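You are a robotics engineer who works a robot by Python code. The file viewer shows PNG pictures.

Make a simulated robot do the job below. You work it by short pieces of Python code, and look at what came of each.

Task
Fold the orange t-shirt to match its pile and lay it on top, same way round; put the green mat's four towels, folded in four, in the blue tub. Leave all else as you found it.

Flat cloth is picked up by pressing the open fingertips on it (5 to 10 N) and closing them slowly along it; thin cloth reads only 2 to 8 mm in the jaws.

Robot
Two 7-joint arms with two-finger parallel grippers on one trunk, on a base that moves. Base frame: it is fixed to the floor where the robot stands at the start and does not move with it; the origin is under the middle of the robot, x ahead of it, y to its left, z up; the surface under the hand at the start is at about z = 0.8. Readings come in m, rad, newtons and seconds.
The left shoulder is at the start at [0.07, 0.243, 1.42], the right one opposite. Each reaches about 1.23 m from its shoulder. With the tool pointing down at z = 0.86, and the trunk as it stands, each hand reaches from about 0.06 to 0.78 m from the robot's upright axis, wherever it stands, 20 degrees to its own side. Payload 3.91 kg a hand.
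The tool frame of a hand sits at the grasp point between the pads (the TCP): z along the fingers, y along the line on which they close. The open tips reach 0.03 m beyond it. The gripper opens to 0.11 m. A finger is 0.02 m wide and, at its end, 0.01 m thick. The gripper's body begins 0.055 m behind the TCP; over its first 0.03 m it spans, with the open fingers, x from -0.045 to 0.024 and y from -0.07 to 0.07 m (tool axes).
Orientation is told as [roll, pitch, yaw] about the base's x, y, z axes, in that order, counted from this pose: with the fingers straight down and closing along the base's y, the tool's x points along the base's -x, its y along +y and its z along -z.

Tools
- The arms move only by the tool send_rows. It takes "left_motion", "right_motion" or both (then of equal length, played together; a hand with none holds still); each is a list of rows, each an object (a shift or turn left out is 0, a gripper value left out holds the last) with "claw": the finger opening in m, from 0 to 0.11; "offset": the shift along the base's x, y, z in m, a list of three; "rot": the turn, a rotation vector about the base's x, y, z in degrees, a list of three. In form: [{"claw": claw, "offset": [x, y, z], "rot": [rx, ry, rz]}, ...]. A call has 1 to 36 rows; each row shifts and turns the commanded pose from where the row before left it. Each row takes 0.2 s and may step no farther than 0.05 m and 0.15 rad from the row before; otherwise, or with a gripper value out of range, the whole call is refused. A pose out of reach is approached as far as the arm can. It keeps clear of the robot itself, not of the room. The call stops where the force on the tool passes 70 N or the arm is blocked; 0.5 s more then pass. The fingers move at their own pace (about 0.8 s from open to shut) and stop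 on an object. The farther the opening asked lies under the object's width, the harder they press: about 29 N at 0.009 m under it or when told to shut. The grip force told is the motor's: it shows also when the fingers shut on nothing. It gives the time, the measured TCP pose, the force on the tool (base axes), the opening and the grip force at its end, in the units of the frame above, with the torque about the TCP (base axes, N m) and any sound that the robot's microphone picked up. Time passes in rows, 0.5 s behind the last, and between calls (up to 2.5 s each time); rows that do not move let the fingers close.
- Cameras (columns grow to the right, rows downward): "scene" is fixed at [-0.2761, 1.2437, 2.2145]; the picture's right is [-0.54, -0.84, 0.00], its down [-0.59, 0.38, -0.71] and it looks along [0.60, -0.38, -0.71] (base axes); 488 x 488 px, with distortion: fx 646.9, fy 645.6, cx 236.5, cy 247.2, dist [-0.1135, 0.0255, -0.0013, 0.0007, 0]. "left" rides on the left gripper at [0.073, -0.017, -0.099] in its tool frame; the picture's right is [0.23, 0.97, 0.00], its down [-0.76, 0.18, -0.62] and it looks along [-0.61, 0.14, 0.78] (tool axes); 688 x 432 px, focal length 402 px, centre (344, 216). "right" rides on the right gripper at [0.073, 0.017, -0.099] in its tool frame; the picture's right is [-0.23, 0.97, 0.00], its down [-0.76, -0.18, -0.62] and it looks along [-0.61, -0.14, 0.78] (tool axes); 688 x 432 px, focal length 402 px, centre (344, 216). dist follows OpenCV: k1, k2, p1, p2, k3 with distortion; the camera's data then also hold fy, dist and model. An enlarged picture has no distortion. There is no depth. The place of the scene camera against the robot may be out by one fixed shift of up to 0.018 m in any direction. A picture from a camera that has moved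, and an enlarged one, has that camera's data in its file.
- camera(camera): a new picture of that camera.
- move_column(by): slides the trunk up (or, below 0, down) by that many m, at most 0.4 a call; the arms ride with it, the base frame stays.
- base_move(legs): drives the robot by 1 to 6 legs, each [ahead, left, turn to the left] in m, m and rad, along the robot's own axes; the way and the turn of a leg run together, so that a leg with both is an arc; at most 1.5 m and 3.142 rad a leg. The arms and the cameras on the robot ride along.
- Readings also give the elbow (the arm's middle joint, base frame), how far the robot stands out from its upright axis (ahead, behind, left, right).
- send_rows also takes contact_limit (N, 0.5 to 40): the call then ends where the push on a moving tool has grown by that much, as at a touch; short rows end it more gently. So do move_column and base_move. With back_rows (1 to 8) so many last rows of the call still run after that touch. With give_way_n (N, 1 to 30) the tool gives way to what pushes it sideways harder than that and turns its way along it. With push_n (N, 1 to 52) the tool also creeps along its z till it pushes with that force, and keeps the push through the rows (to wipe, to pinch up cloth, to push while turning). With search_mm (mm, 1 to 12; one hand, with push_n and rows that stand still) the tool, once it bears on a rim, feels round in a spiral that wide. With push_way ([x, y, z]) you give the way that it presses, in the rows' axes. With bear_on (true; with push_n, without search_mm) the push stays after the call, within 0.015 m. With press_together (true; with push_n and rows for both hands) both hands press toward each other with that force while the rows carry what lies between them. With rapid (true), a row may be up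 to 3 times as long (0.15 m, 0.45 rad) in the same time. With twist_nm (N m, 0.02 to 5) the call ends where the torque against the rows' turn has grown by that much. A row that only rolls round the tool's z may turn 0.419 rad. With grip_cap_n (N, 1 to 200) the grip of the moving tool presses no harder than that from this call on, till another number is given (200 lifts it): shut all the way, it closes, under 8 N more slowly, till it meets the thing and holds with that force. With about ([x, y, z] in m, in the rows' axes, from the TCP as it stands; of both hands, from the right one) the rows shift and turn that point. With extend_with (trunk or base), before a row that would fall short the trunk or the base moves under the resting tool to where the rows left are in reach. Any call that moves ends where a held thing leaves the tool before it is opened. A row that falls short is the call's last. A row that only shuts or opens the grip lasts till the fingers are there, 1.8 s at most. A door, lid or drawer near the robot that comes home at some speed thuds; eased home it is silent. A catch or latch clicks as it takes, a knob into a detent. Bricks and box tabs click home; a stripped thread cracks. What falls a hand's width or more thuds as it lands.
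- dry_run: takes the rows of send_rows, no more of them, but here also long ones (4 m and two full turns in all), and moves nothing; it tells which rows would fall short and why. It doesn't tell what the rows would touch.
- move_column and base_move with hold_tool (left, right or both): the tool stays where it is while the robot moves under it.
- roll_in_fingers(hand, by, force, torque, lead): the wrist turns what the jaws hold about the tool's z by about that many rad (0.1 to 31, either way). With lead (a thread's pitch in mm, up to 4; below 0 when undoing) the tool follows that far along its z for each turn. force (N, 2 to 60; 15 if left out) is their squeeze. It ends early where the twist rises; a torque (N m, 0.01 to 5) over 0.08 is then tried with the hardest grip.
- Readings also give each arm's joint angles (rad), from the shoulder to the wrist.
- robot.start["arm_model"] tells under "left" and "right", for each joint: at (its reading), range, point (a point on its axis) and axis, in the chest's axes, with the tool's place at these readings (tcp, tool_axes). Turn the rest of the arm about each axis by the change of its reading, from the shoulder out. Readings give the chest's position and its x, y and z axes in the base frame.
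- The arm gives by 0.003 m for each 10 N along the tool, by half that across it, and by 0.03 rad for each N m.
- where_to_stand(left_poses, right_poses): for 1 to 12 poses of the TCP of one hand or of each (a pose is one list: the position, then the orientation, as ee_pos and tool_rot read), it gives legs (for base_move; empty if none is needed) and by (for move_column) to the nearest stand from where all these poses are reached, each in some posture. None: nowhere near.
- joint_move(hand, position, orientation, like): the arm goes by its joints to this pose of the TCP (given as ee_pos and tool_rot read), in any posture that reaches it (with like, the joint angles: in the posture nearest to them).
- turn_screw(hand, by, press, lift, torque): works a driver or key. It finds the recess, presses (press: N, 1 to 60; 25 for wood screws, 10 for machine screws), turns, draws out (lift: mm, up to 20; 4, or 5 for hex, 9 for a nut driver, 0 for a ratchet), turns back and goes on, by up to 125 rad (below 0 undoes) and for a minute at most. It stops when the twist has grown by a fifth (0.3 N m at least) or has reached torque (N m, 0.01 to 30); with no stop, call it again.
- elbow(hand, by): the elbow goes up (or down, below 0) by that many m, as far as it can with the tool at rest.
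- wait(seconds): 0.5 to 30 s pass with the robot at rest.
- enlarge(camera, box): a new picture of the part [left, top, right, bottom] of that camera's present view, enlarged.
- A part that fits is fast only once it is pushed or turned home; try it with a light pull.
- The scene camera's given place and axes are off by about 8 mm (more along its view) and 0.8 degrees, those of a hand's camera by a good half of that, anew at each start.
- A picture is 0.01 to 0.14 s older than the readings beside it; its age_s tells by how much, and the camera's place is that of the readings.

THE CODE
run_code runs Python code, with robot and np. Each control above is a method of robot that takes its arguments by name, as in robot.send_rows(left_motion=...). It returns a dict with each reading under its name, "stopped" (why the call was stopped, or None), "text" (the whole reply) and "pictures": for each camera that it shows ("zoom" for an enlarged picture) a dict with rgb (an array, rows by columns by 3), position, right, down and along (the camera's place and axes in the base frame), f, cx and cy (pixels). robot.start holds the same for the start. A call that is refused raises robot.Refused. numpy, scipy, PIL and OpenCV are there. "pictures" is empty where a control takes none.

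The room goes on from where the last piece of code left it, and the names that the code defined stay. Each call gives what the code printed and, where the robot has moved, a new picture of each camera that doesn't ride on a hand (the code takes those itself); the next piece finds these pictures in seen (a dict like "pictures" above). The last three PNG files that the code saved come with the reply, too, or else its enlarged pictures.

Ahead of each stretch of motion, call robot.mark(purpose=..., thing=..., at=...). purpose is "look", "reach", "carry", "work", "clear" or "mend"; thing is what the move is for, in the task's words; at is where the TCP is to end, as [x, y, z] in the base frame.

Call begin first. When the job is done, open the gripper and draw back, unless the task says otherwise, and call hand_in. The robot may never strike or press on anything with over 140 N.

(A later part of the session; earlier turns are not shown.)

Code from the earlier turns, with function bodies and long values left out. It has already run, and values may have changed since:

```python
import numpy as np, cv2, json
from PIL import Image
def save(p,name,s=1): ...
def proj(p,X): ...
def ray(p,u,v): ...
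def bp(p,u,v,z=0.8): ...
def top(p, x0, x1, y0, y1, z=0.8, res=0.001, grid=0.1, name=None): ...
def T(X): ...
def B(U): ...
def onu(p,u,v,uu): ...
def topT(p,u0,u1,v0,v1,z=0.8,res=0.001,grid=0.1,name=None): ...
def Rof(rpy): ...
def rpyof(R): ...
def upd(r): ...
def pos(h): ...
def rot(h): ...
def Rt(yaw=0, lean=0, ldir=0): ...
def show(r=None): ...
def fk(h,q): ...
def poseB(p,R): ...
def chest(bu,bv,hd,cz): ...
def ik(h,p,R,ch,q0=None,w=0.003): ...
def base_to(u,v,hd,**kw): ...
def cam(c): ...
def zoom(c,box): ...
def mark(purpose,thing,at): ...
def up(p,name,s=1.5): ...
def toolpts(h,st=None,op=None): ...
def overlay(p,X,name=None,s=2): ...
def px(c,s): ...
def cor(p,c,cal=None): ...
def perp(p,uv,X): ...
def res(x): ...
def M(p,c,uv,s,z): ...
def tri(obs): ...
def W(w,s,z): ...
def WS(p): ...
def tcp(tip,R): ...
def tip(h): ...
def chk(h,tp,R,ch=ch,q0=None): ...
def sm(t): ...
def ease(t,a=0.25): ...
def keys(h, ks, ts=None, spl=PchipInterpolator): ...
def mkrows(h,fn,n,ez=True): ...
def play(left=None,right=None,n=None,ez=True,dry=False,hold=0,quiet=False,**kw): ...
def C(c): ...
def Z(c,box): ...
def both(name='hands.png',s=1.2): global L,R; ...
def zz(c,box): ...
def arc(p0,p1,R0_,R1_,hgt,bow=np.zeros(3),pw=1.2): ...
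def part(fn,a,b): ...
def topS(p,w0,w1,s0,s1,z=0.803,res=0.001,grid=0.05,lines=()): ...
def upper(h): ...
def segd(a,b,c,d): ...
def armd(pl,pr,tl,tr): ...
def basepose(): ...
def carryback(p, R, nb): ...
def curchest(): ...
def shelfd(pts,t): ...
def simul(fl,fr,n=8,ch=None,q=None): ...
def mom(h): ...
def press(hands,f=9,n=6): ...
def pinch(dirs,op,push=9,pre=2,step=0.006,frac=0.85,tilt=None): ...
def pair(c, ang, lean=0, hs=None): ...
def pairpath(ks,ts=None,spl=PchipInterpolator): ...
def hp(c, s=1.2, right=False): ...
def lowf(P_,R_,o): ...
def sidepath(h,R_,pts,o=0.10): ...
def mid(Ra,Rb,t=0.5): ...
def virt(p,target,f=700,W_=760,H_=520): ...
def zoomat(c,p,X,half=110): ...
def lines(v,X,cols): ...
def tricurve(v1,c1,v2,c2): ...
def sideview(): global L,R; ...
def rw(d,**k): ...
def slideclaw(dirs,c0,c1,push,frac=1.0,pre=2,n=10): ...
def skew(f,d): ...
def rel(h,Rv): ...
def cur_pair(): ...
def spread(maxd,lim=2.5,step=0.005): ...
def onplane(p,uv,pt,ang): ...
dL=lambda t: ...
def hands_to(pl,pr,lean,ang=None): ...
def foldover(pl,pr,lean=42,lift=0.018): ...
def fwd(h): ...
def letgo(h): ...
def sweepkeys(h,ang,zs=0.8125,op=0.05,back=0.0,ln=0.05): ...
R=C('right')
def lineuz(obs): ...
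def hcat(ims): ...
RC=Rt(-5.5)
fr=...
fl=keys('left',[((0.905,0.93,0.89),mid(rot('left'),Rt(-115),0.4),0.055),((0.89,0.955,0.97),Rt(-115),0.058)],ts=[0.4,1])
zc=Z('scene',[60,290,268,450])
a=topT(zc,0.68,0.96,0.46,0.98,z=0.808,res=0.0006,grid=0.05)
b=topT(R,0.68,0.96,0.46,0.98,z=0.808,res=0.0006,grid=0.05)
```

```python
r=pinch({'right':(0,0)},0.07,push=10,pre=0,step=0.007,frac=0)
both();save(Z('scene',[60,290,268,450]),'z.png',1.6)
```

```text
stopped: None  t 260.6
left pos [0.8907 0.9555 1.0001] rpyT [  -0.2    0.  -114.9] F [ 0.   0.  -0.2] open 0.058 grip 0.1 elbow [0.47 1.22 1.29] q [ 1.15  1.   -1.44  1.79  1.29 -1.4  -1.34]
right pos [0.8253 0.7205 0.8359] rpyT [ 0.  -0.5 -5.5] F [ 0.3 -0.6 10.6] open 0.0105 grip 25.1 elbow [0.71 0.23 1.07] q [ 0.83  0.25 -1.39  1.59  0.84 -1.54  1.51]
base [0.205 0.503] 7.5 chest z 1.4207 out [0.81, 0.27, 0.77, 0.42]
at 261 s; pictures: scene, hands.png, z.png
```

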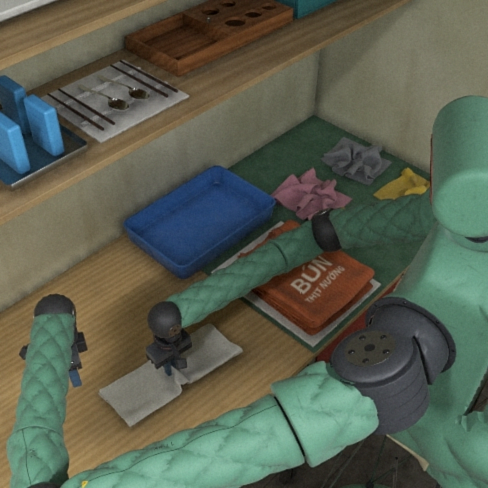

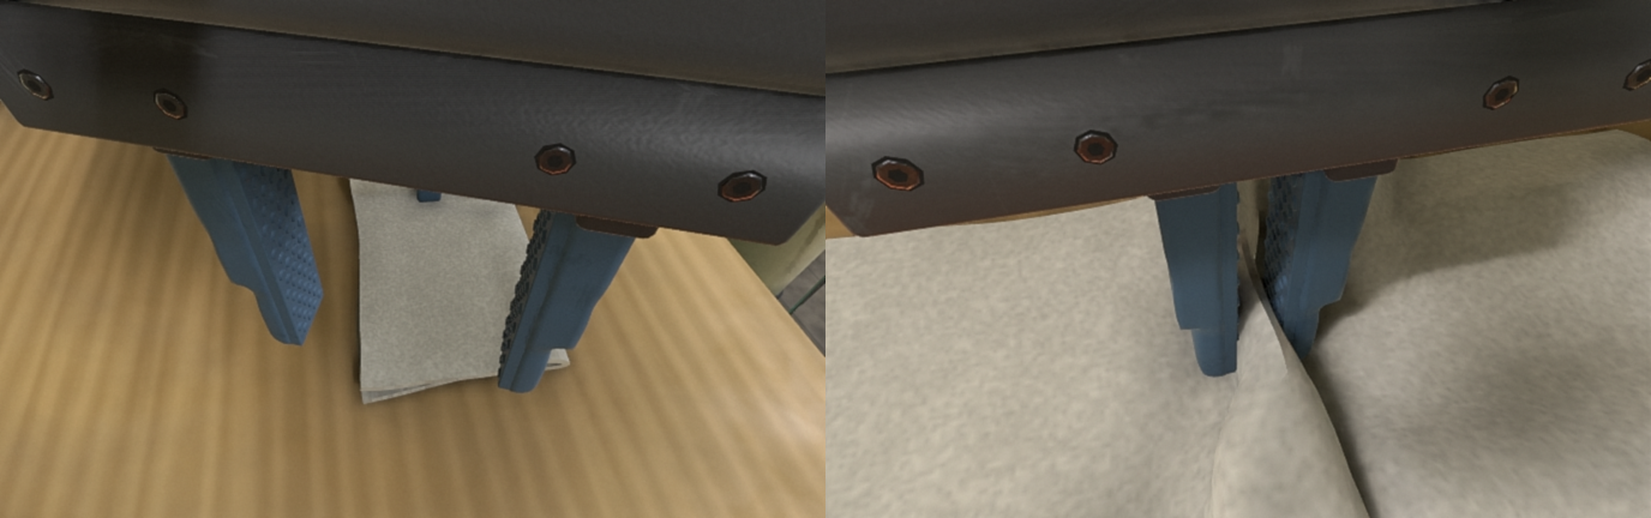

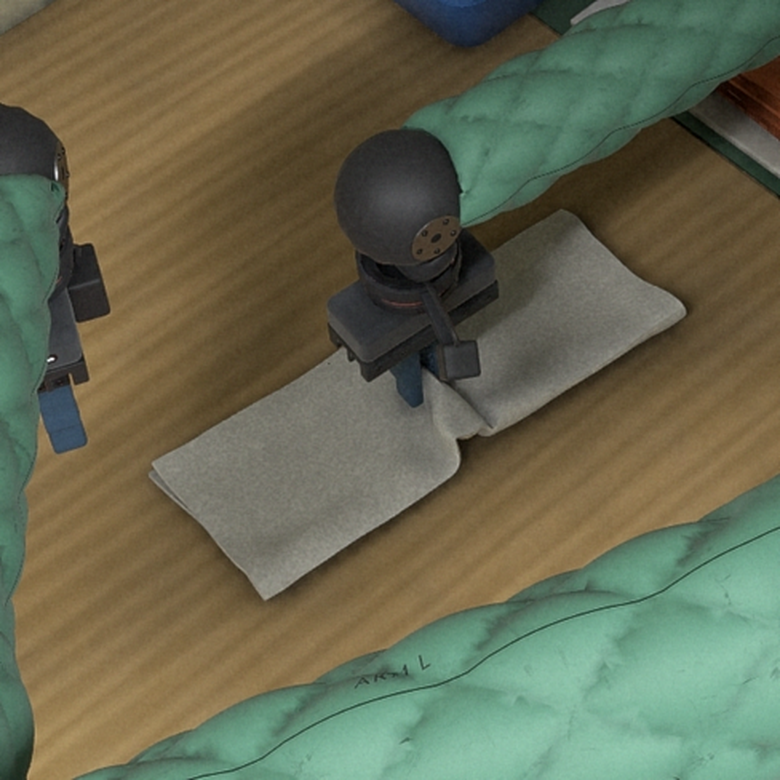

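```python
mark('carry','white towel',(0.825,0.72,1.07))
r=play(None,keys('right',[((0.825,0.720,1.04),RC)]),n=10)
both();save(Z('scene',[60,240,268,450]),'z.png',1.6)
```

```text
10 rows
stopped: None  t 263.1
left pos [0.8907 0.9556 1.    ] rpyT [  -0.2    0.  -114.9] F [ 0.1 -0.   0. ] open 0.058 grip 0.0 elbow [0.47 1.22 1.29] q [ 1.15  1.   -1.44  1.79  1.29 -1.4  -1.34]
right pos [0.8249 0.7196 1.0664] rpyT [-0.1  0.2 -5.5] F [ 0.   0.  -0.6] open 0.0104 grip 24.5 elbow [0.79 0.22 1.19] q [ 1.1   0.28 -1.35  1.83  1.14 -1.75  1.68]
base [0.205 0.503] 7.5 chest z 1.4205 out [0.81, 0.27, 0.77, 0.43]
at 264 s; pictures: scene, hands.png, z.png
```

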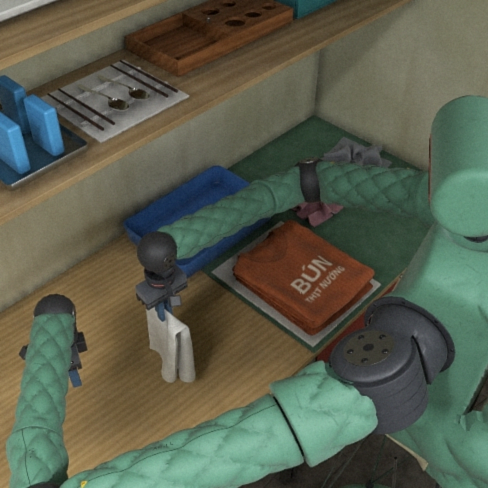

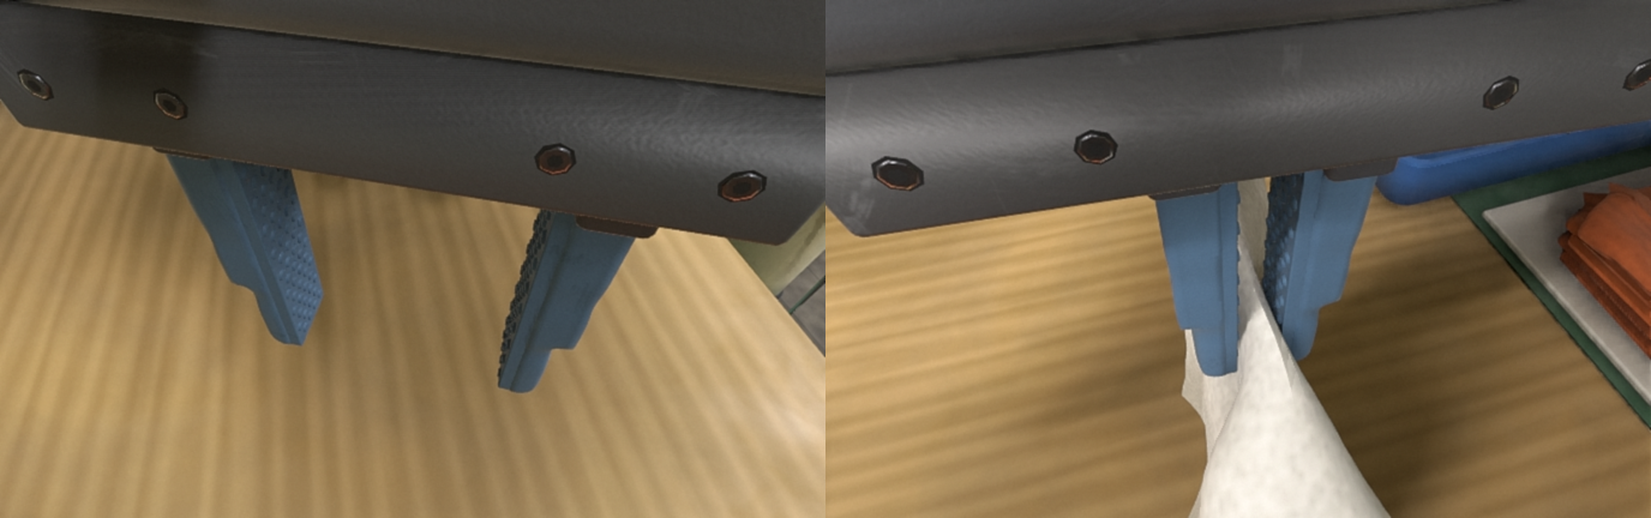

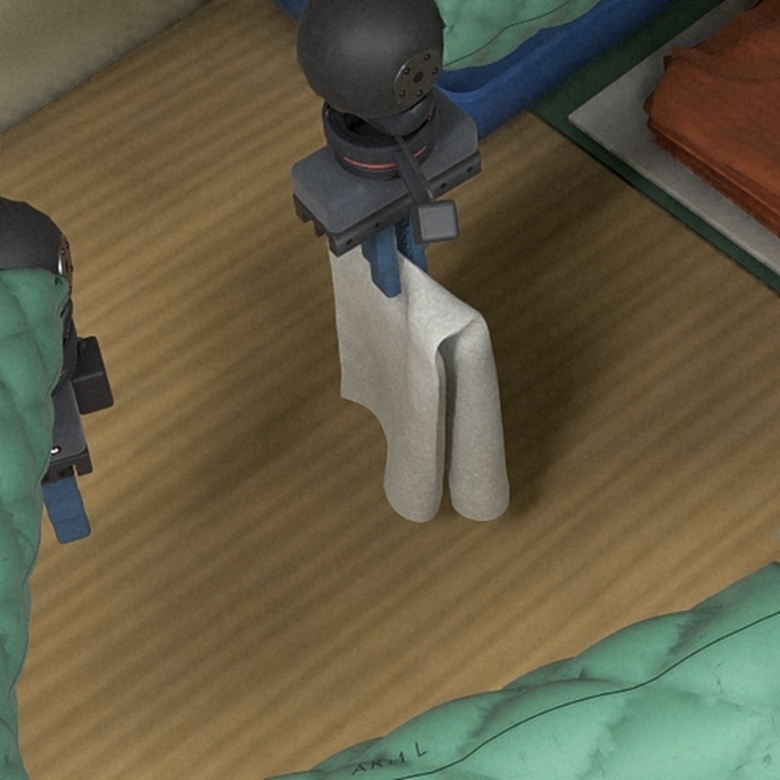

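```python
zc=Z('scene',[60,240,268,450]);t0=tip('right');print(t0)
n=np.array([np.sin(np.radians(5.5)),np.cos(np.radians(5.5)),0])
for c,o in(((342,398),0.01),((415,521),0.025),((485,520),-0.015),((482,318),-0.005),((437,348),0.02)):
    print(c,onplane(zc,px(c,1.6),t0+n*o,90-5.5).round(3))
def totub(h,v,zend=1.04,uend=1.255):
    p=tip(h);R0_=rot(h);Re=Rt(90,35,180)
    return keys(h,[((0.90,0.61,1.088),mid(R0_,Re,0.28)),((1.05,0.44,1.10),mid(R0_,Re,0.62)),((1.19,0.6*v+0.4*0.36,1.085),mid(R0_,Re,0.9)),((uend,v,zend),Re)],ts=[0.27,0.55,0.8,1])
fr=totub('right',0.195)
q=simul(None,fr,10)
play(None,fr,dry=True)
```

```text
[0.82478151 0.71958774 1.03640019]
(342, 398) [0.915 0.721 0.821]
(415, 521) [0.806 0.746 0.803]
(485, 520) [0.773 0.709 0.799]
(482, 318) [0.741 0.723 1.072]
(437, 348) [0.76  0.746 1.047]
0.00 l e0.000 q[ 1.1  1.  -1.4  1.8  1.3 -1.4 -1.4] elb[0.48 1.22 1.29] shelf0.22 rwall1.24 r e0.000 q[ 1.1  0.3 -1.4  1.8  1.1 -1.7  1.7] elb[0.79 0.23 1.19] shelf0.22 rwall0.71 d0.24
0.10 l e0.000 q[ 1.1  1.  -1.4  1.8  1.3 -1.4 -1.4] elb[0.48 1.22 1.29] shelf0.22 rwall1.24 r e0.000 q[ 1.2  0.3 -1.4  1.8  1.2 -1.8  1.5] elb[0.8  0.2  1.22] shelf0.19 rwall0.69 d0.27
0.20 l e0.000 q[ 1.1  1.  -1.4  1.8  1.3 -1.4 -1.4] elb[0.48 1.22 1.29] shelf0.22 rwall1.24 r e0.000 q[ 1.2  0.4 -1.4  1.9  1.2 -1.8  1.3] elb[0.81 0.17 1.25] shelf0.17 rwall0.65 d0.30
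0.30 l e0.000 q[ 1.1  1.  -1.4  1.8  1.3 -1.4 -1.4] elb[0.48 1.22 1.29] shelf0.22 rwall1.24 r e0.000 q[ 1.3  0.5 -1.4  1.9  1.1 -1.8  1.1] elb[0.81 0.13 1.27] shelf0.15 rwall0.61 d0.35
0.40 l e0.000 q[ 1.1  1.  -1.4  1.8  1.3 -1.4 -1.4] elb[0.48 1.22 1.29] shelf0.22 rwall1.24 r e0.000 q[ 1.3  0.6 -1.5  1.9  1.1 -1.7  0.8] elb[0.8  0.08 1.3 ] shelf0.12 rwall0.56 d0.40
0.50 l e0.000 q[ 1.1  1.  -1.4  1.8  1.3 -1.4 -1.4] elb[0.48 1.22 1.29] shelf0.22 rwall1.24 r e0.000 q[ 1.4  0.7 -1.5  1.8  1.  -1.6  0.5] elb[0.78 0.03 1.32] shelf0.09 rwall0.52 d0.47
0.60 l e0.000 q[ 1.1  1.  -1.4  1.8  1.3 -1.4 -1.4] elb[0.48 1.22 1.29] shelf0.22 rwall1.24 r e0.000 q[ 1.4  0.8 -1.5  1.8  1.  -1.5  0.2] elb[ 0.76 -0.01  1.34] shelf0.09 rwall0.47 d0.55
0.70 l e0.000 q[ 1.1  1.  -1.4  1.8  1.3 -1.4 -1.4] elb[0.48 1.22 1.29] shelf0.22 rwall1.24 r e0.000 q[ 1.4  0.8 -1.6  1.7  0.9 -1.3 -0.1] elb[ 0.73 -0.05  1.35] shelf0.09 rwall0.43 d0.64
0.80 l e0.000 q[ 1.1  1.  -1.4  1.8  1.3 -1.4 -1.4] elb[0.48 1.22 1.29] shelf0.22 rwall1.24 r e0.000 q[ 1.4  0.9 -1.6  1.6  1.  -1.1 -0.4] elb[ 0.72 -0.07  1.35] shelf0.09 rwall0.41 d0.71
0.90 l e0.000 q[ 1.1  1.  -1.4  1.8  1.3 -1.4 -1.4] elb[0.48 1.22 1.29] shelf0.22 rwall1.24 r e0.000 q[ 1.4  0.9 -1.6  1.5  1.  -1.  -0.6] elb[ 0.72 -0.07  1.35] shelf0.10 rwall0.41 d0.76
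1.00 l e0.000 q[ 1.1  1.  -1.4  1.8  1.3 -1.4 -1.4] elb[0.48 1.22 1.29] shelf0.22 rwall1.24 r e0.000 q[ 1.3  0.9 -1.6  1.4  1.  -0.9 -0.7] elb[ 0.72 -0.07  1.34] shelf0.12 rwall0.42 d0.80
28 every row is in reach
at 265 s; pictures: scene, 393_zoom.png
```

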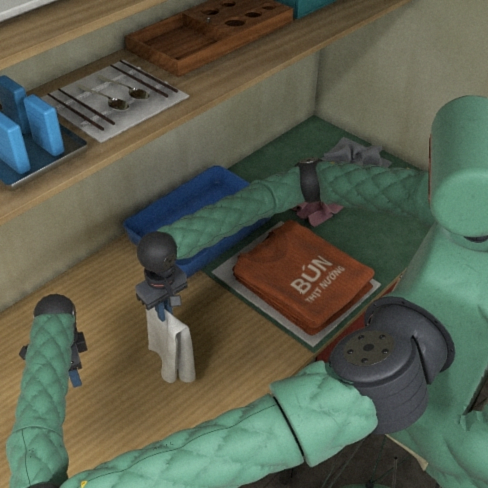

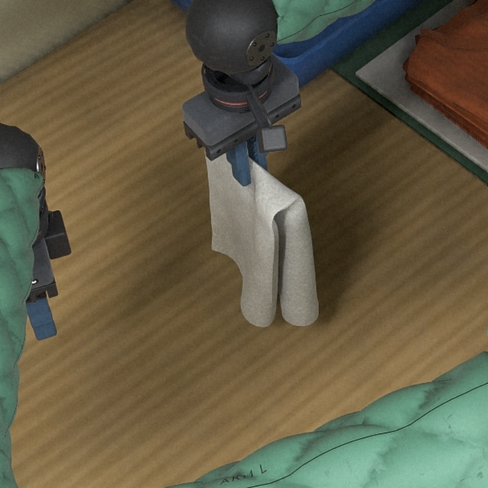

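```python
def totub(h,v,zend=1.04,uend=1.255):
    p=tip(h);R0_=rot(h);Re=Rt(90,35,180)
    return keys(h,[((0.90,0.61,1.08),Rt(20,14,180)),((1.05,0.44,1.09),Rt(52,29,180)),((1.19,0.6*v+0.4*0.36,1.075),Rt(80,35,180)),((uend,v,zend),Re)],ts=[0.27,0.55,0.8,1])
fr=totub('right',0.195)
mark('carry','white towel',(1.24,0.195,1.065))
r=play(None,part(fr,0,0.5))
both()
```

```text
11 rows
stopped: None  t 268.4
left pos [0.8909 0.9553 1.    ] rpyT [  -0.2    0.  -114.9] F [ 0.1 -0.  -0.3] open 0.058 grip 0.1 elbow [0.47 1.22 1.29] q [ 1.15  1.   -1.44  1.79  1.29 -1.4  -1.34]
right pos [1.0079 0.4725 1.1162] rpyT [-20.  -17.5  49. ] F [ 0.   0.  -0.7] open 0.01 grip 23.0 elbow [ 0.76 -0.    1.32] q [ 1.32  0.73 -1.5   1.93  0.9  -1.45  0.57]
base [0.205 0.503] 7.5 chest z 1.42 out [0.82, 0.27, 0.77, 0.66]
at 269 s; pictures: scene, hands.png
```

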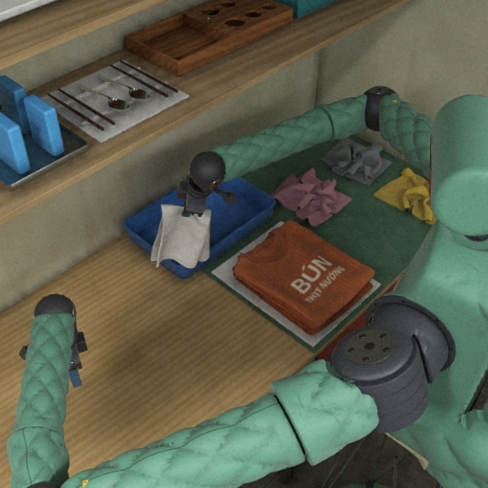

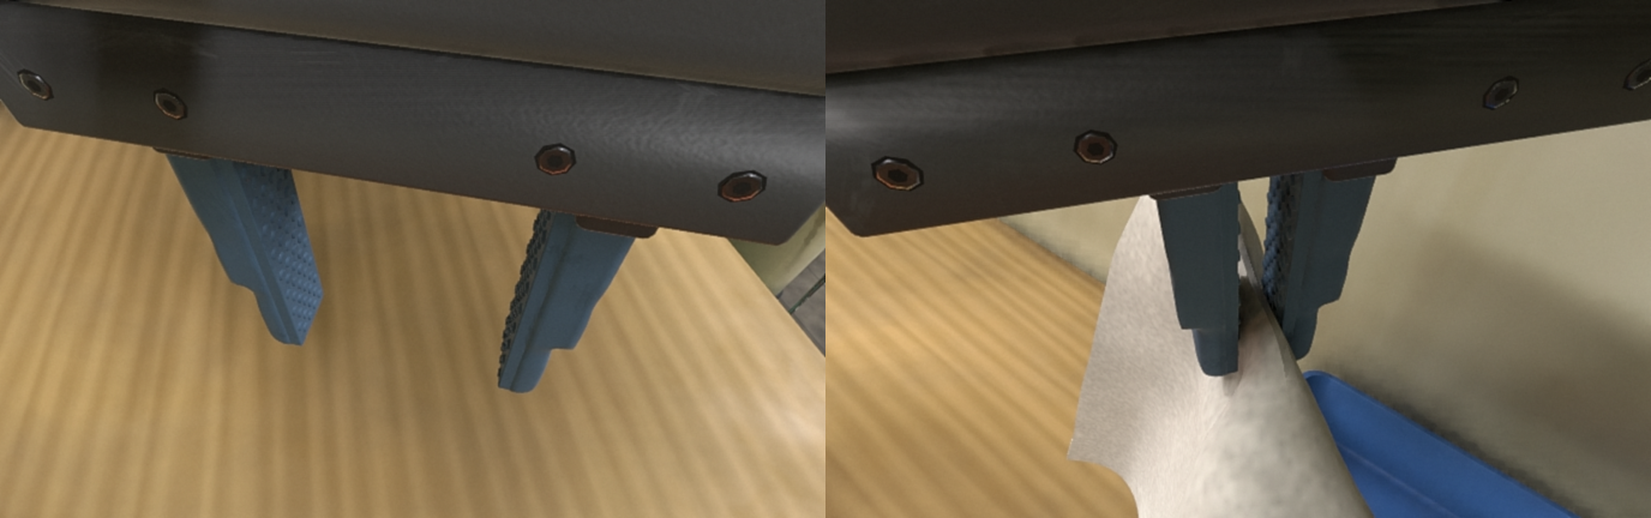

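```python
z1=Z('scene',[120,150,260,290]);t1=tip('right');R1=rot('right')
mark('carry','white towel',(1.24,0.195,1.065))
r=play(None,part(fr,0.5,1))
both();z2=Z('scene',[130,90,300,260]);Image.fromarray(np.hstack([z1['rgb'],z2['rgb']])).resize((1464,732),Image.LANCZOS).save('z.png')
```

```text
14 rows
stopped: None  t 274.0
left pos [0.891  0.9544 1.0004] rpyT [-3.000e-01  1.000e-01 -1.149e+02] F [ 0.3 -0.1  0.2] open 0.058 grip 0.1 elbow [0.47 1.22 1.3 ] q [ 1.15  1.   -1.44  1.79  1.29 -1.4  -1.34]
right pos [1.2377 0.195  1.0655] rpyT [-34.9   0.   90. ] F [-0.  -0.1 -0.3] open 0.0099 grip 23.2 elbow [ 0.71 -0.08  1.35] q [ 1.37  0.9  -1.62  1.41  1.   -0.89 -0.69]
base [0.205 0.503] 7.5 chest z 1.4207 out [1.02, 0.27, 0.77, 0.72]
at 275 s; pictures: scene, hands.png, z.png
```

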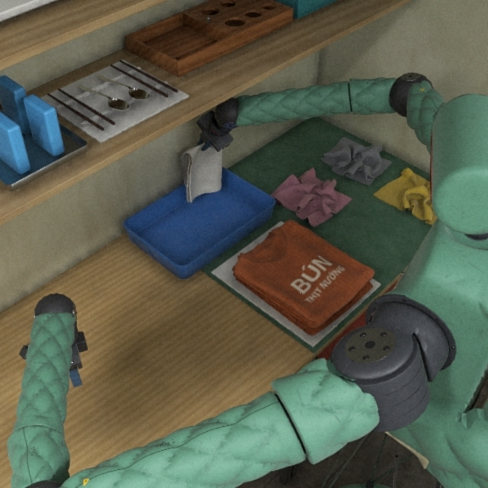

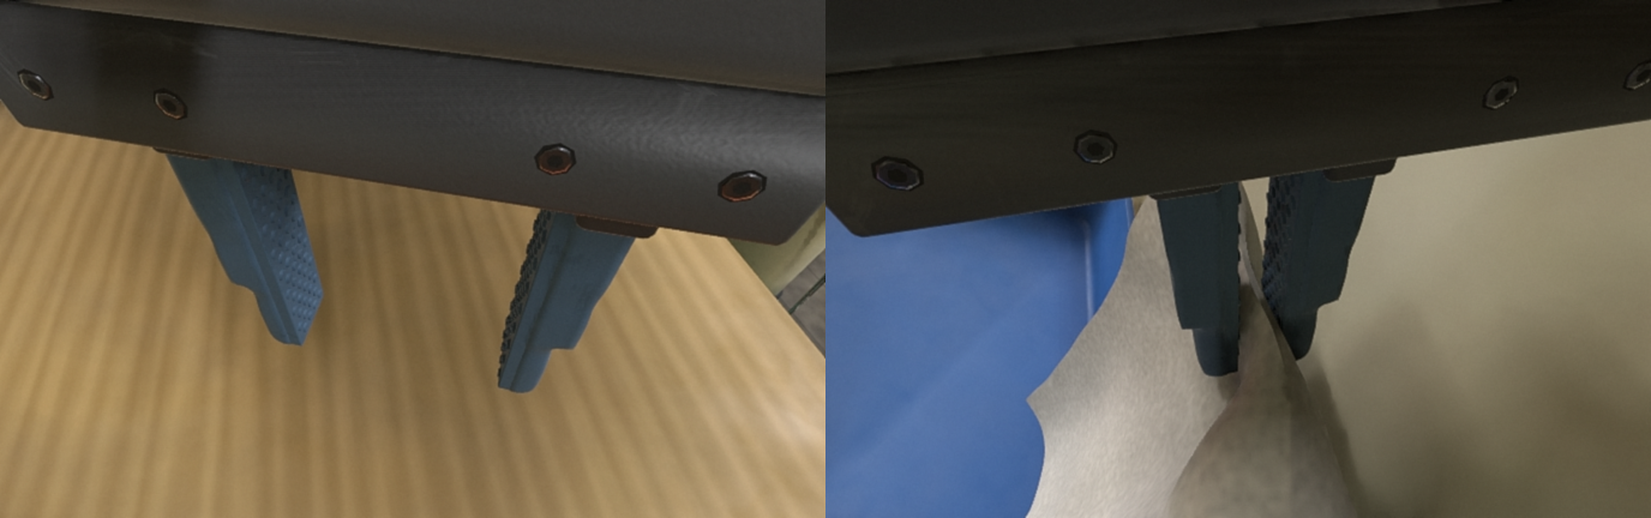

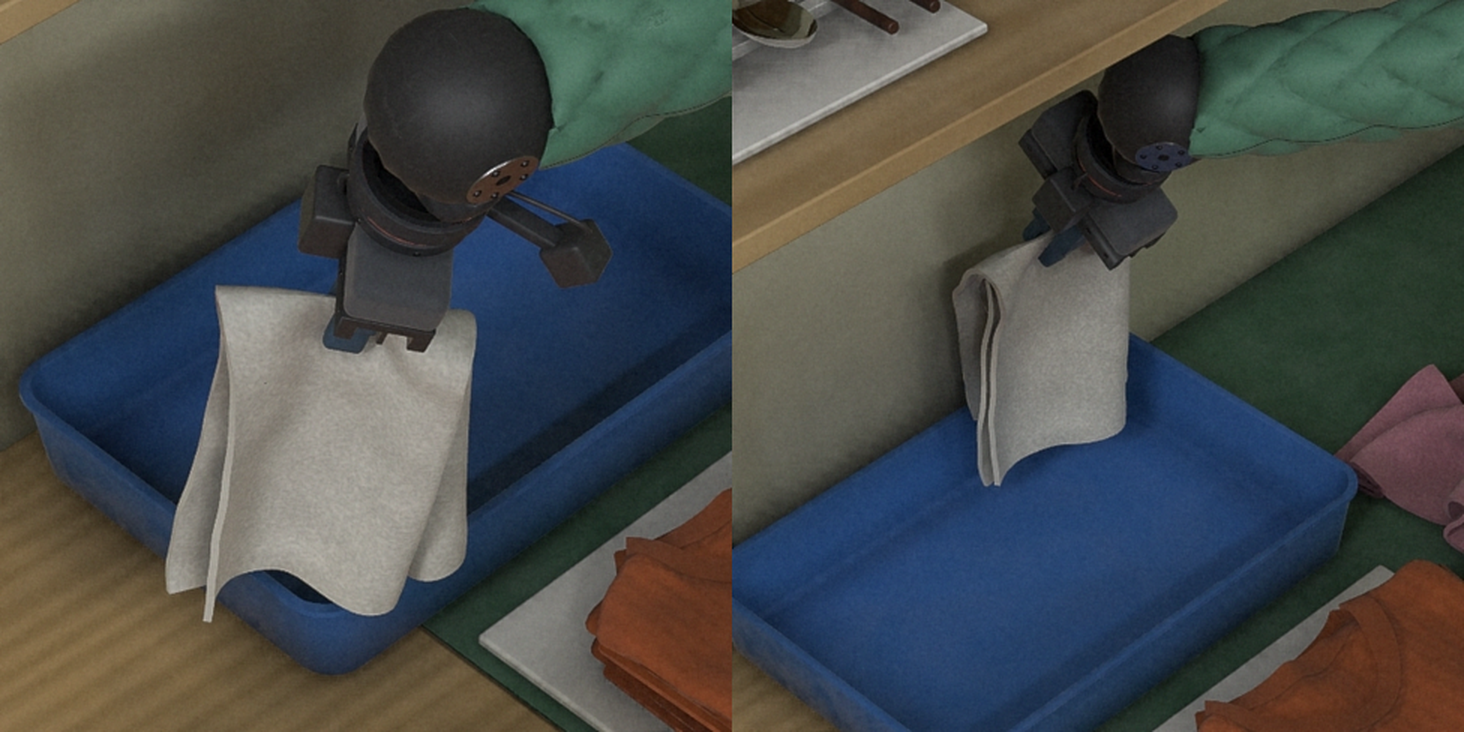

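```python
print('corner',tri([(z2,px((265,486),1.5)),(R,hp((1028,401),right=True))]),tip('right'))
for c in [(620,490),(560,530),(300,670),(200,725)]:
    print('near rim',T(bp(z2,*px(c,1.5),0.872)).round(3))
for c in [(608,552),(450,650),(330,728)]:
    print('near foot',T(bp(z2,*px(c,1.5),0.802)).round(3))
zt=Z('scene',[110,150,290,290]);topT(zt,0.95,1.4,0.0,0.6,z=0.872,res=0.0008,grid=0.05,name='t.png')
```

```text
corner [1.2435 0.2624 0.8572] [1.25481825 0.19500898 1.04089339]
near rim [1.037 0.089 0.872]
near rim [1.038 0.154 0.872]
near rim [1.068 0.39  0.872]
near rim [1.078 0.475 0.872]
near foot [1.046 0.088 0.802]
near foot [1.057 0.251 0.802]
near foot [1.062 0.369 0.802]
at 275 s; pictures: t.png
```

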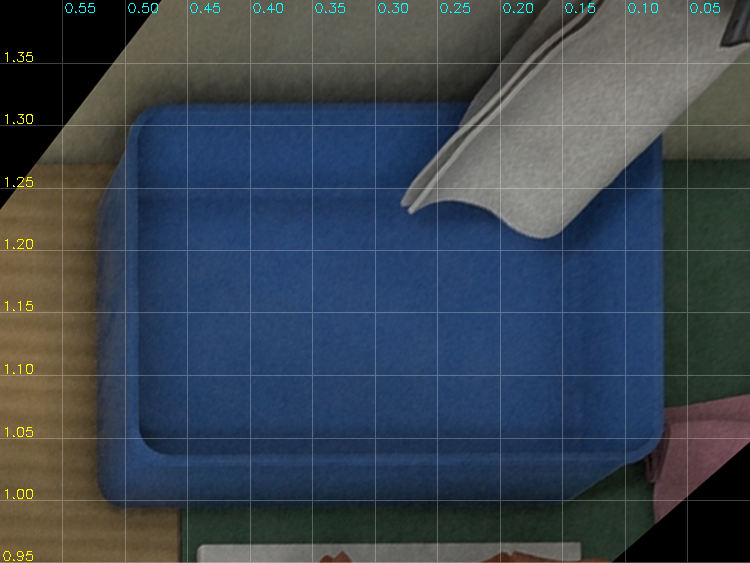

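```python
def laytub(h,v,dz=0.0,uend=1.10):
    return keys(h,[((1.274,v,1.0+dz),Rt(90,35,180)),((1.25,v,0.965+dz),Rt(90,35,180)),((1.20,v,0.925+dz),Rt(90,31,180)),((1.145,v,0.88+dz),Rt(90,23,180)),((uend,v,0.836+dz),Rt(90,15,180))],ts=[0.2,0.38,0.6,0.8,1])
mark('carry','white towel',(1.092,0.195,0.865))
r=play(None,laytub('right',0.195),n=14)
both();save(Z('scene',[130,120,300,290]),'z.png',1.8)
```

```text
14 rows
stopped: None  t 278.2
left pos [0.8909 0.9545 1.0003] rpyT [  -0.3    0.  -114.9] F [ 0.4 -0.2  0.4] open 0.058 grip 0.1 elbow [0.47 1.22 1.3 ] q [ 1.15  1.   -1.44  1.79  1.29 -1.4  -1.35]
right pos [1.0921 0.1945 0.8645] rpyT [-15.    0.2  90.2] F [ 0.3 -0.2 -0.1] open 0.0097 grip 23.4 elbow [ 0.69 -0.09  1.28] q [ 1.2   0.91 -1.72  1.47  1.13 -0.93 -0.69]
base [0.205 0.503] 7.5 chest z 1.421 out [0.89, 0.27, 0.77, 0.73]
at 278 s; pictures: scene, hands.png, z.png
```

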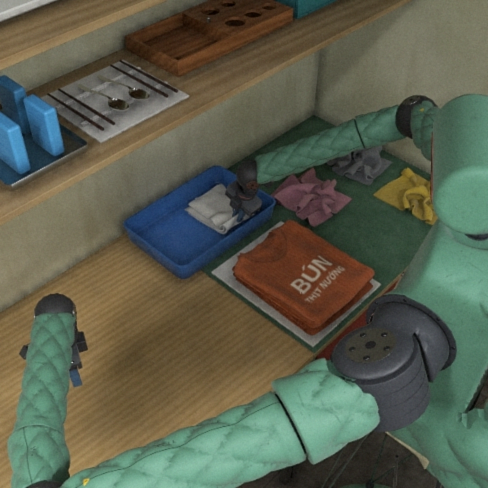

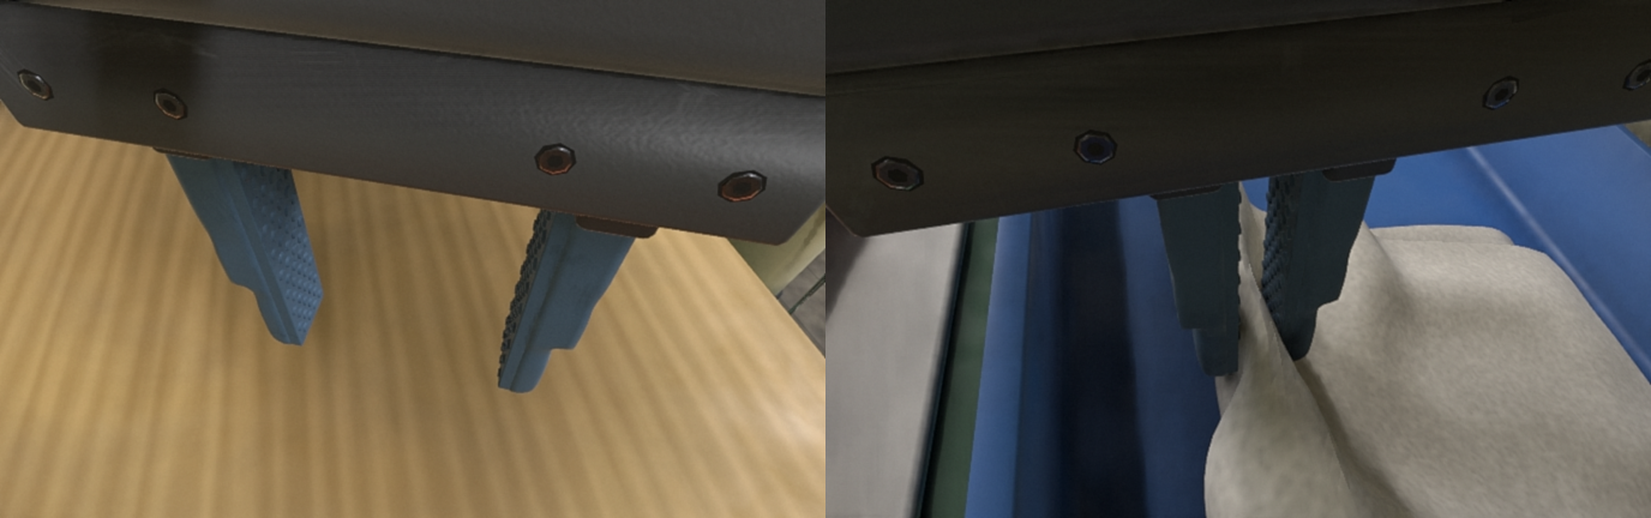

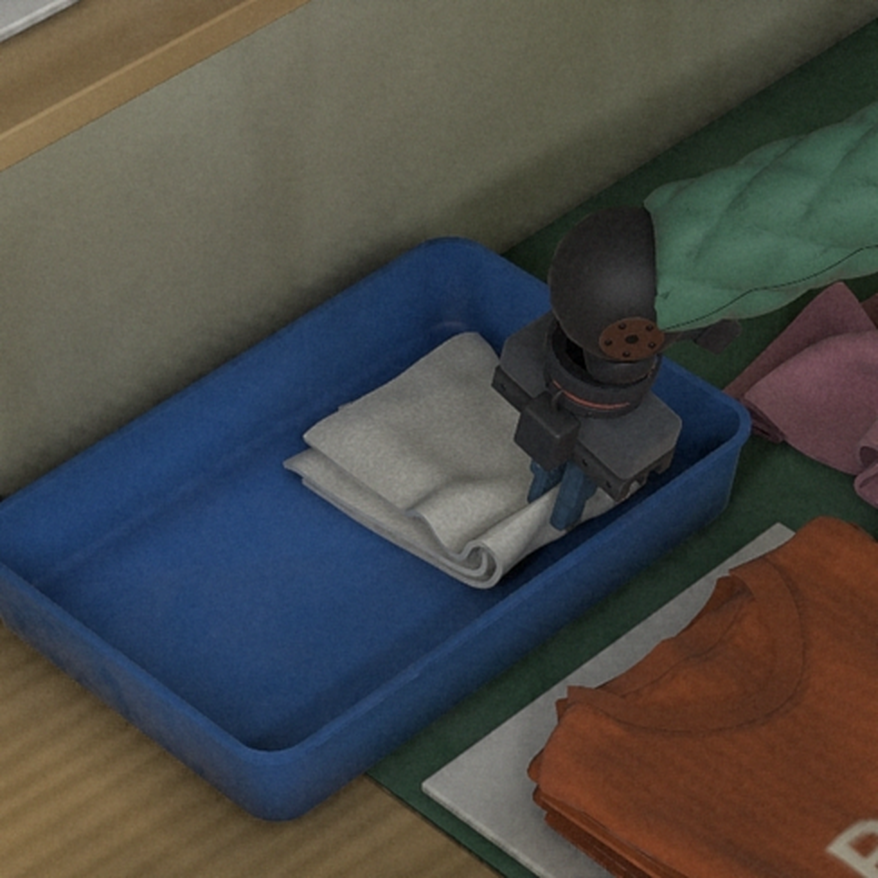

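```python
zt=Z('scene',[170,160,280,250]);topT(zt,1.0,1.36,0.04,0.42,z=0.815,res=0.0005,grid=0.05,name='t.png')
topT(R,1.0,1.36,0.04,0.42,z=0.872,res=0.0005,grid=0.05,name='t2.png')
```

```text
at 278 s; pictures: t.png, t2.png
```

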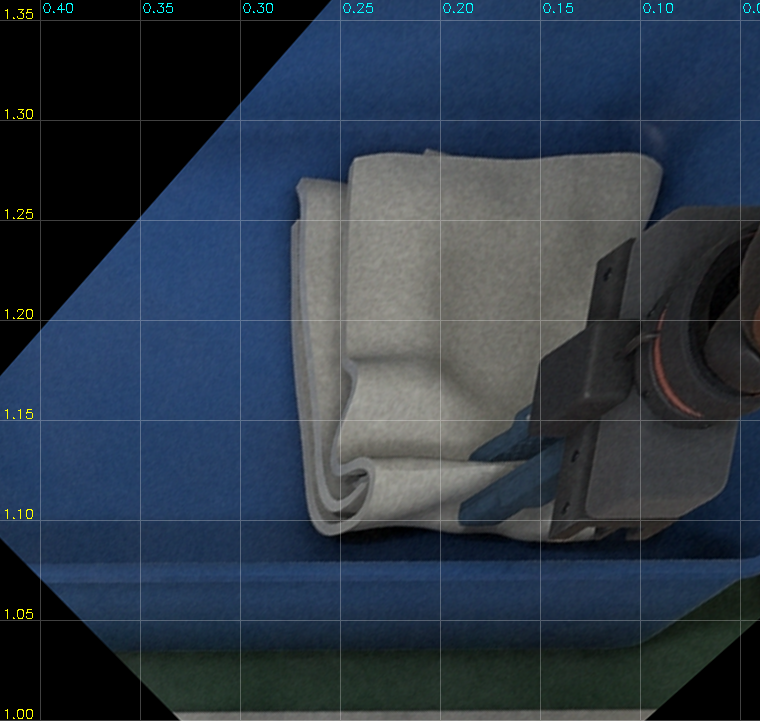

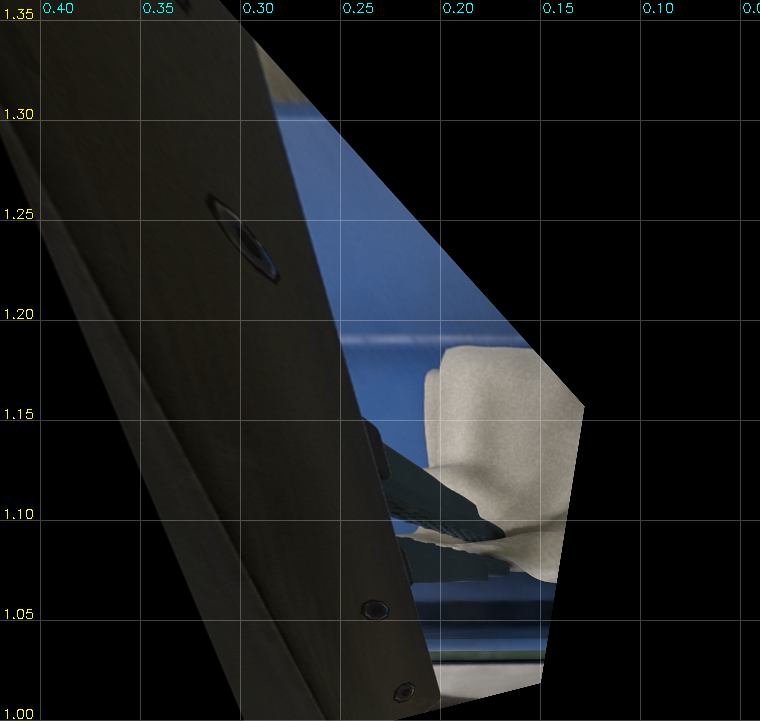

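```python
mark('carry','white towel',(1.08,0.195,0.886))
r=play(None,keys('right',[((1.099,0.195,0.852),Rt(90,25,180)),((1.096,0.195,0.862),Rt(90,36,180))],ts=[0.5,1]),n=4)
both();save(Z('scene',[160,150,290,280]),'z.png',1.6)
```

```text
4 rows
stopped: None  t 279.5
left pos [0.8911 0.9543 1.0003] rpyT [  -0.3    0.  -114.9] F [ 0.4 -0.1  0.5] open 0.058 grip 0.0 elbow [0.47 1.22 1.29] q [ 1.15  1.   -1.44  1.78  1.29 -1.4  -1.35]
right pos [1.0793 0.1953 0.8859] rpyT [-35.5  -0.2  89.8] F [-0.4  0.1 -0.2] open 0.0095 grip 22.6 elbow [ 0.65 -0.12  1.28] q [ 1.11  1.   -1.67  1.65  0.59 -0.8  -0.3 ]
base [0.205 0.503] 7.5 chest z 1.421 out [0.86, 0.27, 0.77, 0.76]
at 280 s; pictures: scene, hands.png, z.png
```

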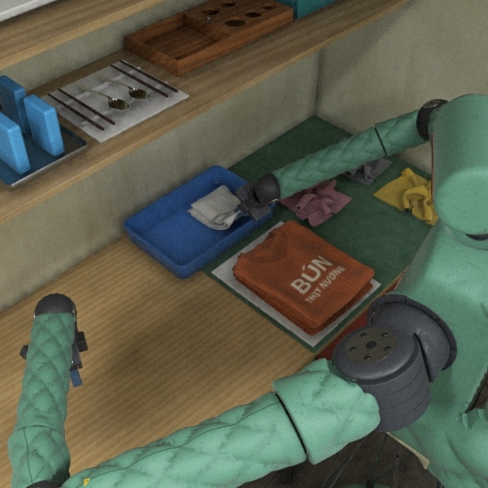

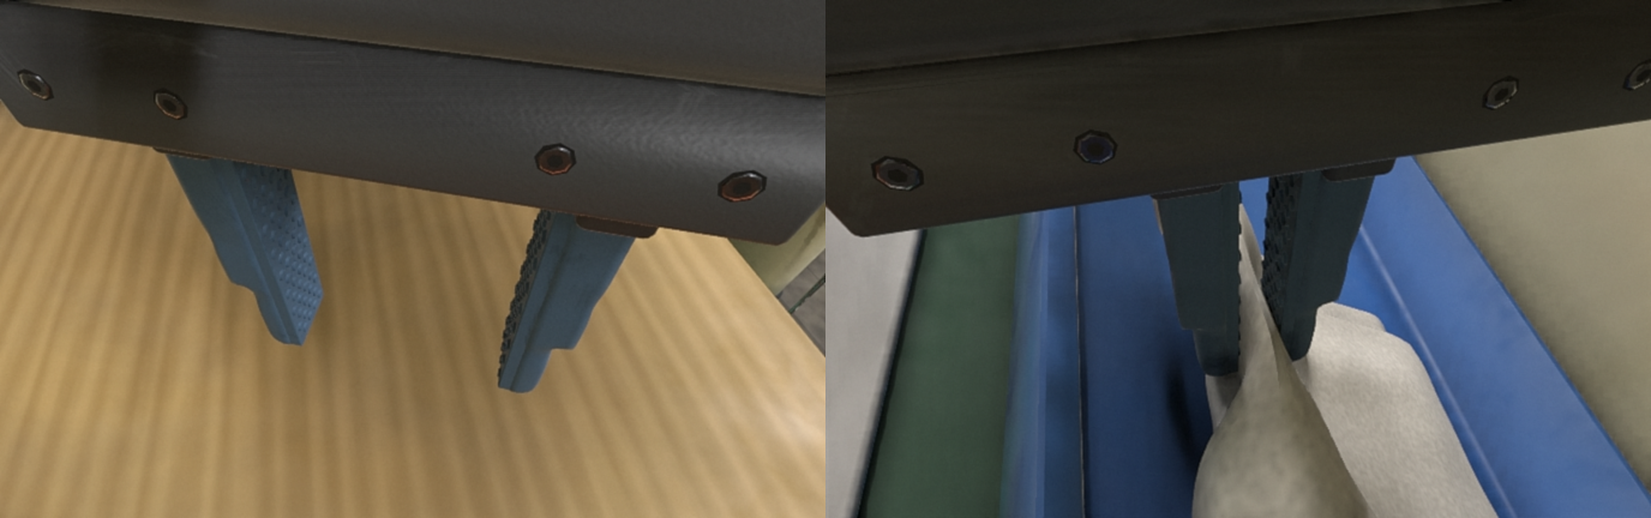

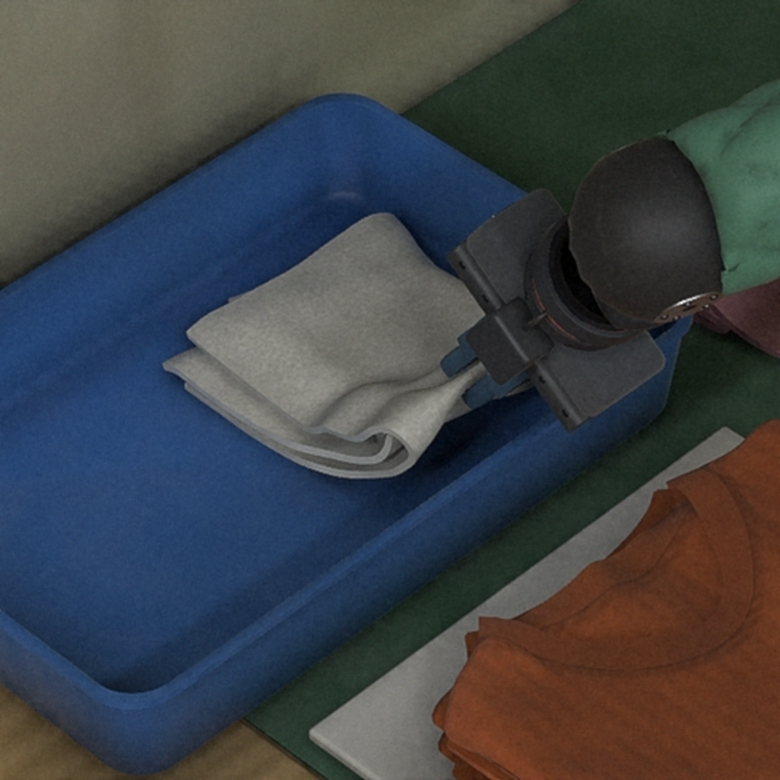

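```python
p=tip('right');u_=upper('right');zt_=rot('right')[:,2]
mark('clear','white towel',(1.04,0.195,0.945))
r=play(None,keys('right',[(p+u_*0.008,None,0.03),(p+u_*0.010-zt_*0.025,None,0.035),(p+u_*0.012-zt_*0.065,None,0.04)],ts=[0.45,0.75,1]),n=7)
both();save(Z('scene',[160,150,290,280]),'z.png',1.6)
```

```text
7 rows
stopped: None  t 281.8
left pos [0.8913 0.9544 1.0002] rpyT [  -0.3    0.  -114.9] F [ 0.2 -0.1  0. ] open 0.058 grip 0.1 elbow [0.47 1.22 1.29] q [ 1.15  1.   -1.44  1.78  1.29 -1.4  -1.35]
right pos [1.0506 0.195  0.946 ] rpyT [-35.9   0.2  89.8] F [-0.1  0.  -0.5] open 0.0393 grip 0.0 elbow [ 0.62 -0.15  1.3 ] q [ 1.17  1.08 -1.66  1.8   0.61 -0.88 -0.3 ]
base [0.205 0.503] 7.5 chest z 1.4211 out [0.84, 0.27, 0.77, 0.79]
at 282 s; pictures: scene, hands.png, z.png
```

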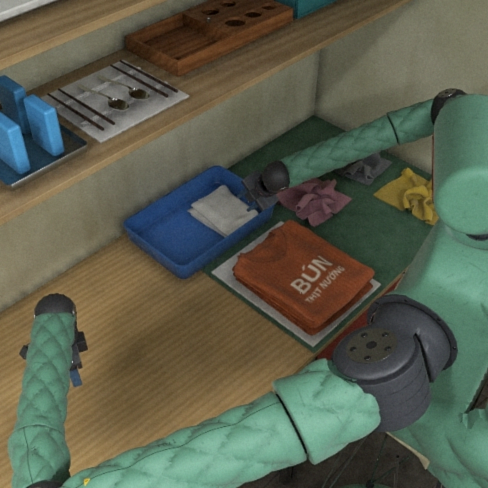

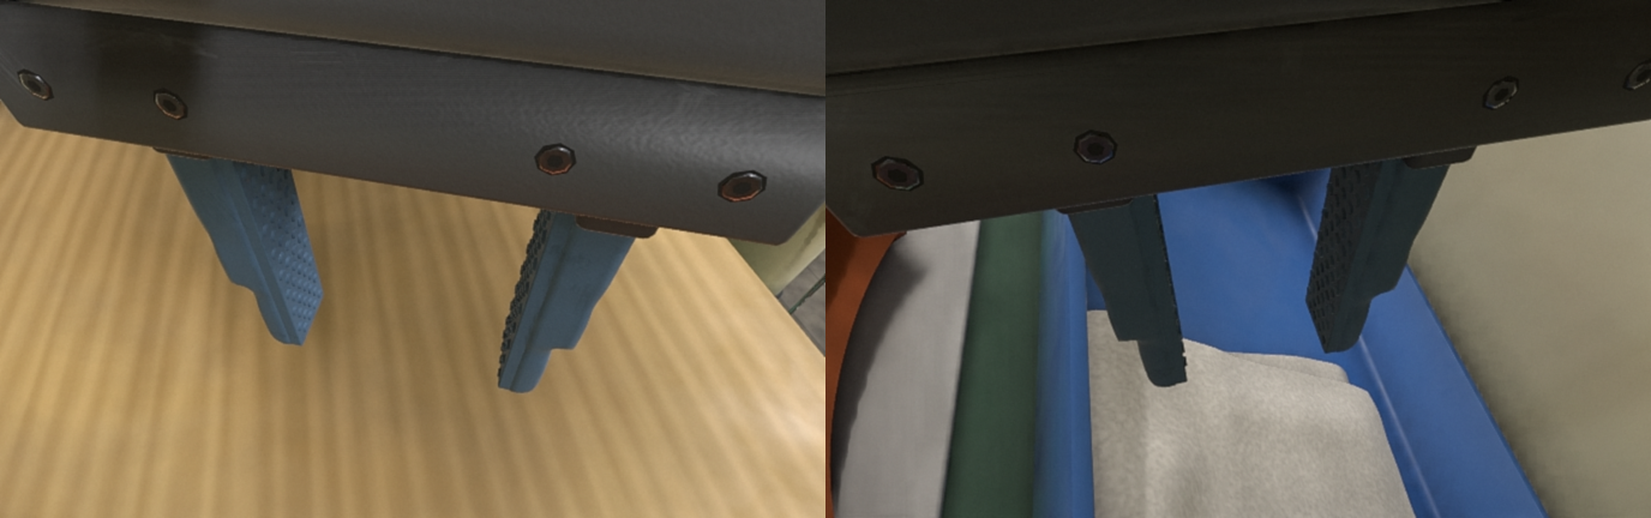

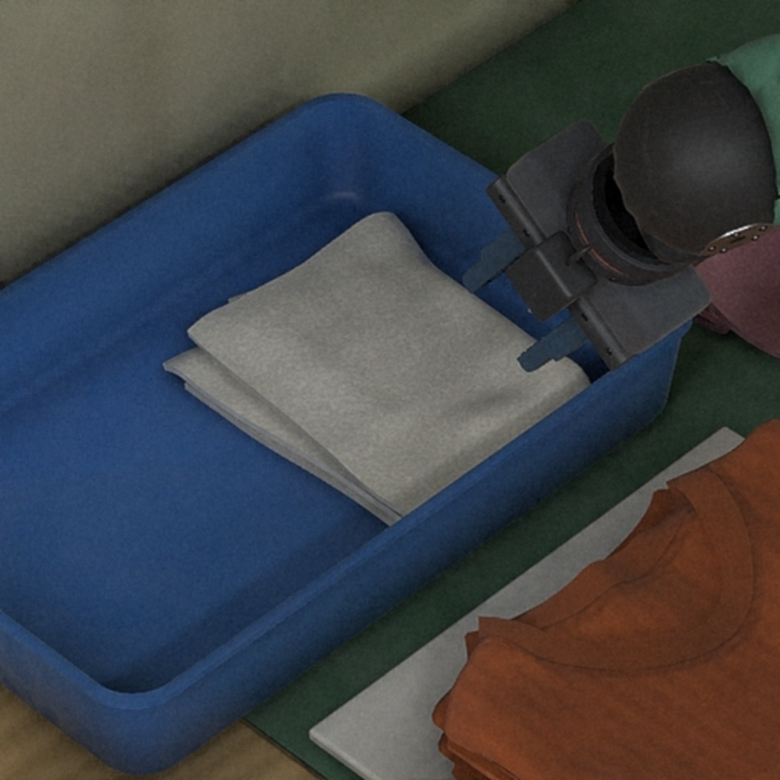

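```python
zt=Z('scene',[265,125,445,235]);save(zt,'z.png',2.4)
topT(zt,0.55,1.25,-0.52,0.12,z=0.805,res=0.0007,grid=0.05,name='t.png')
```

```text
at 282 s; pictures: z.png, t.png
```

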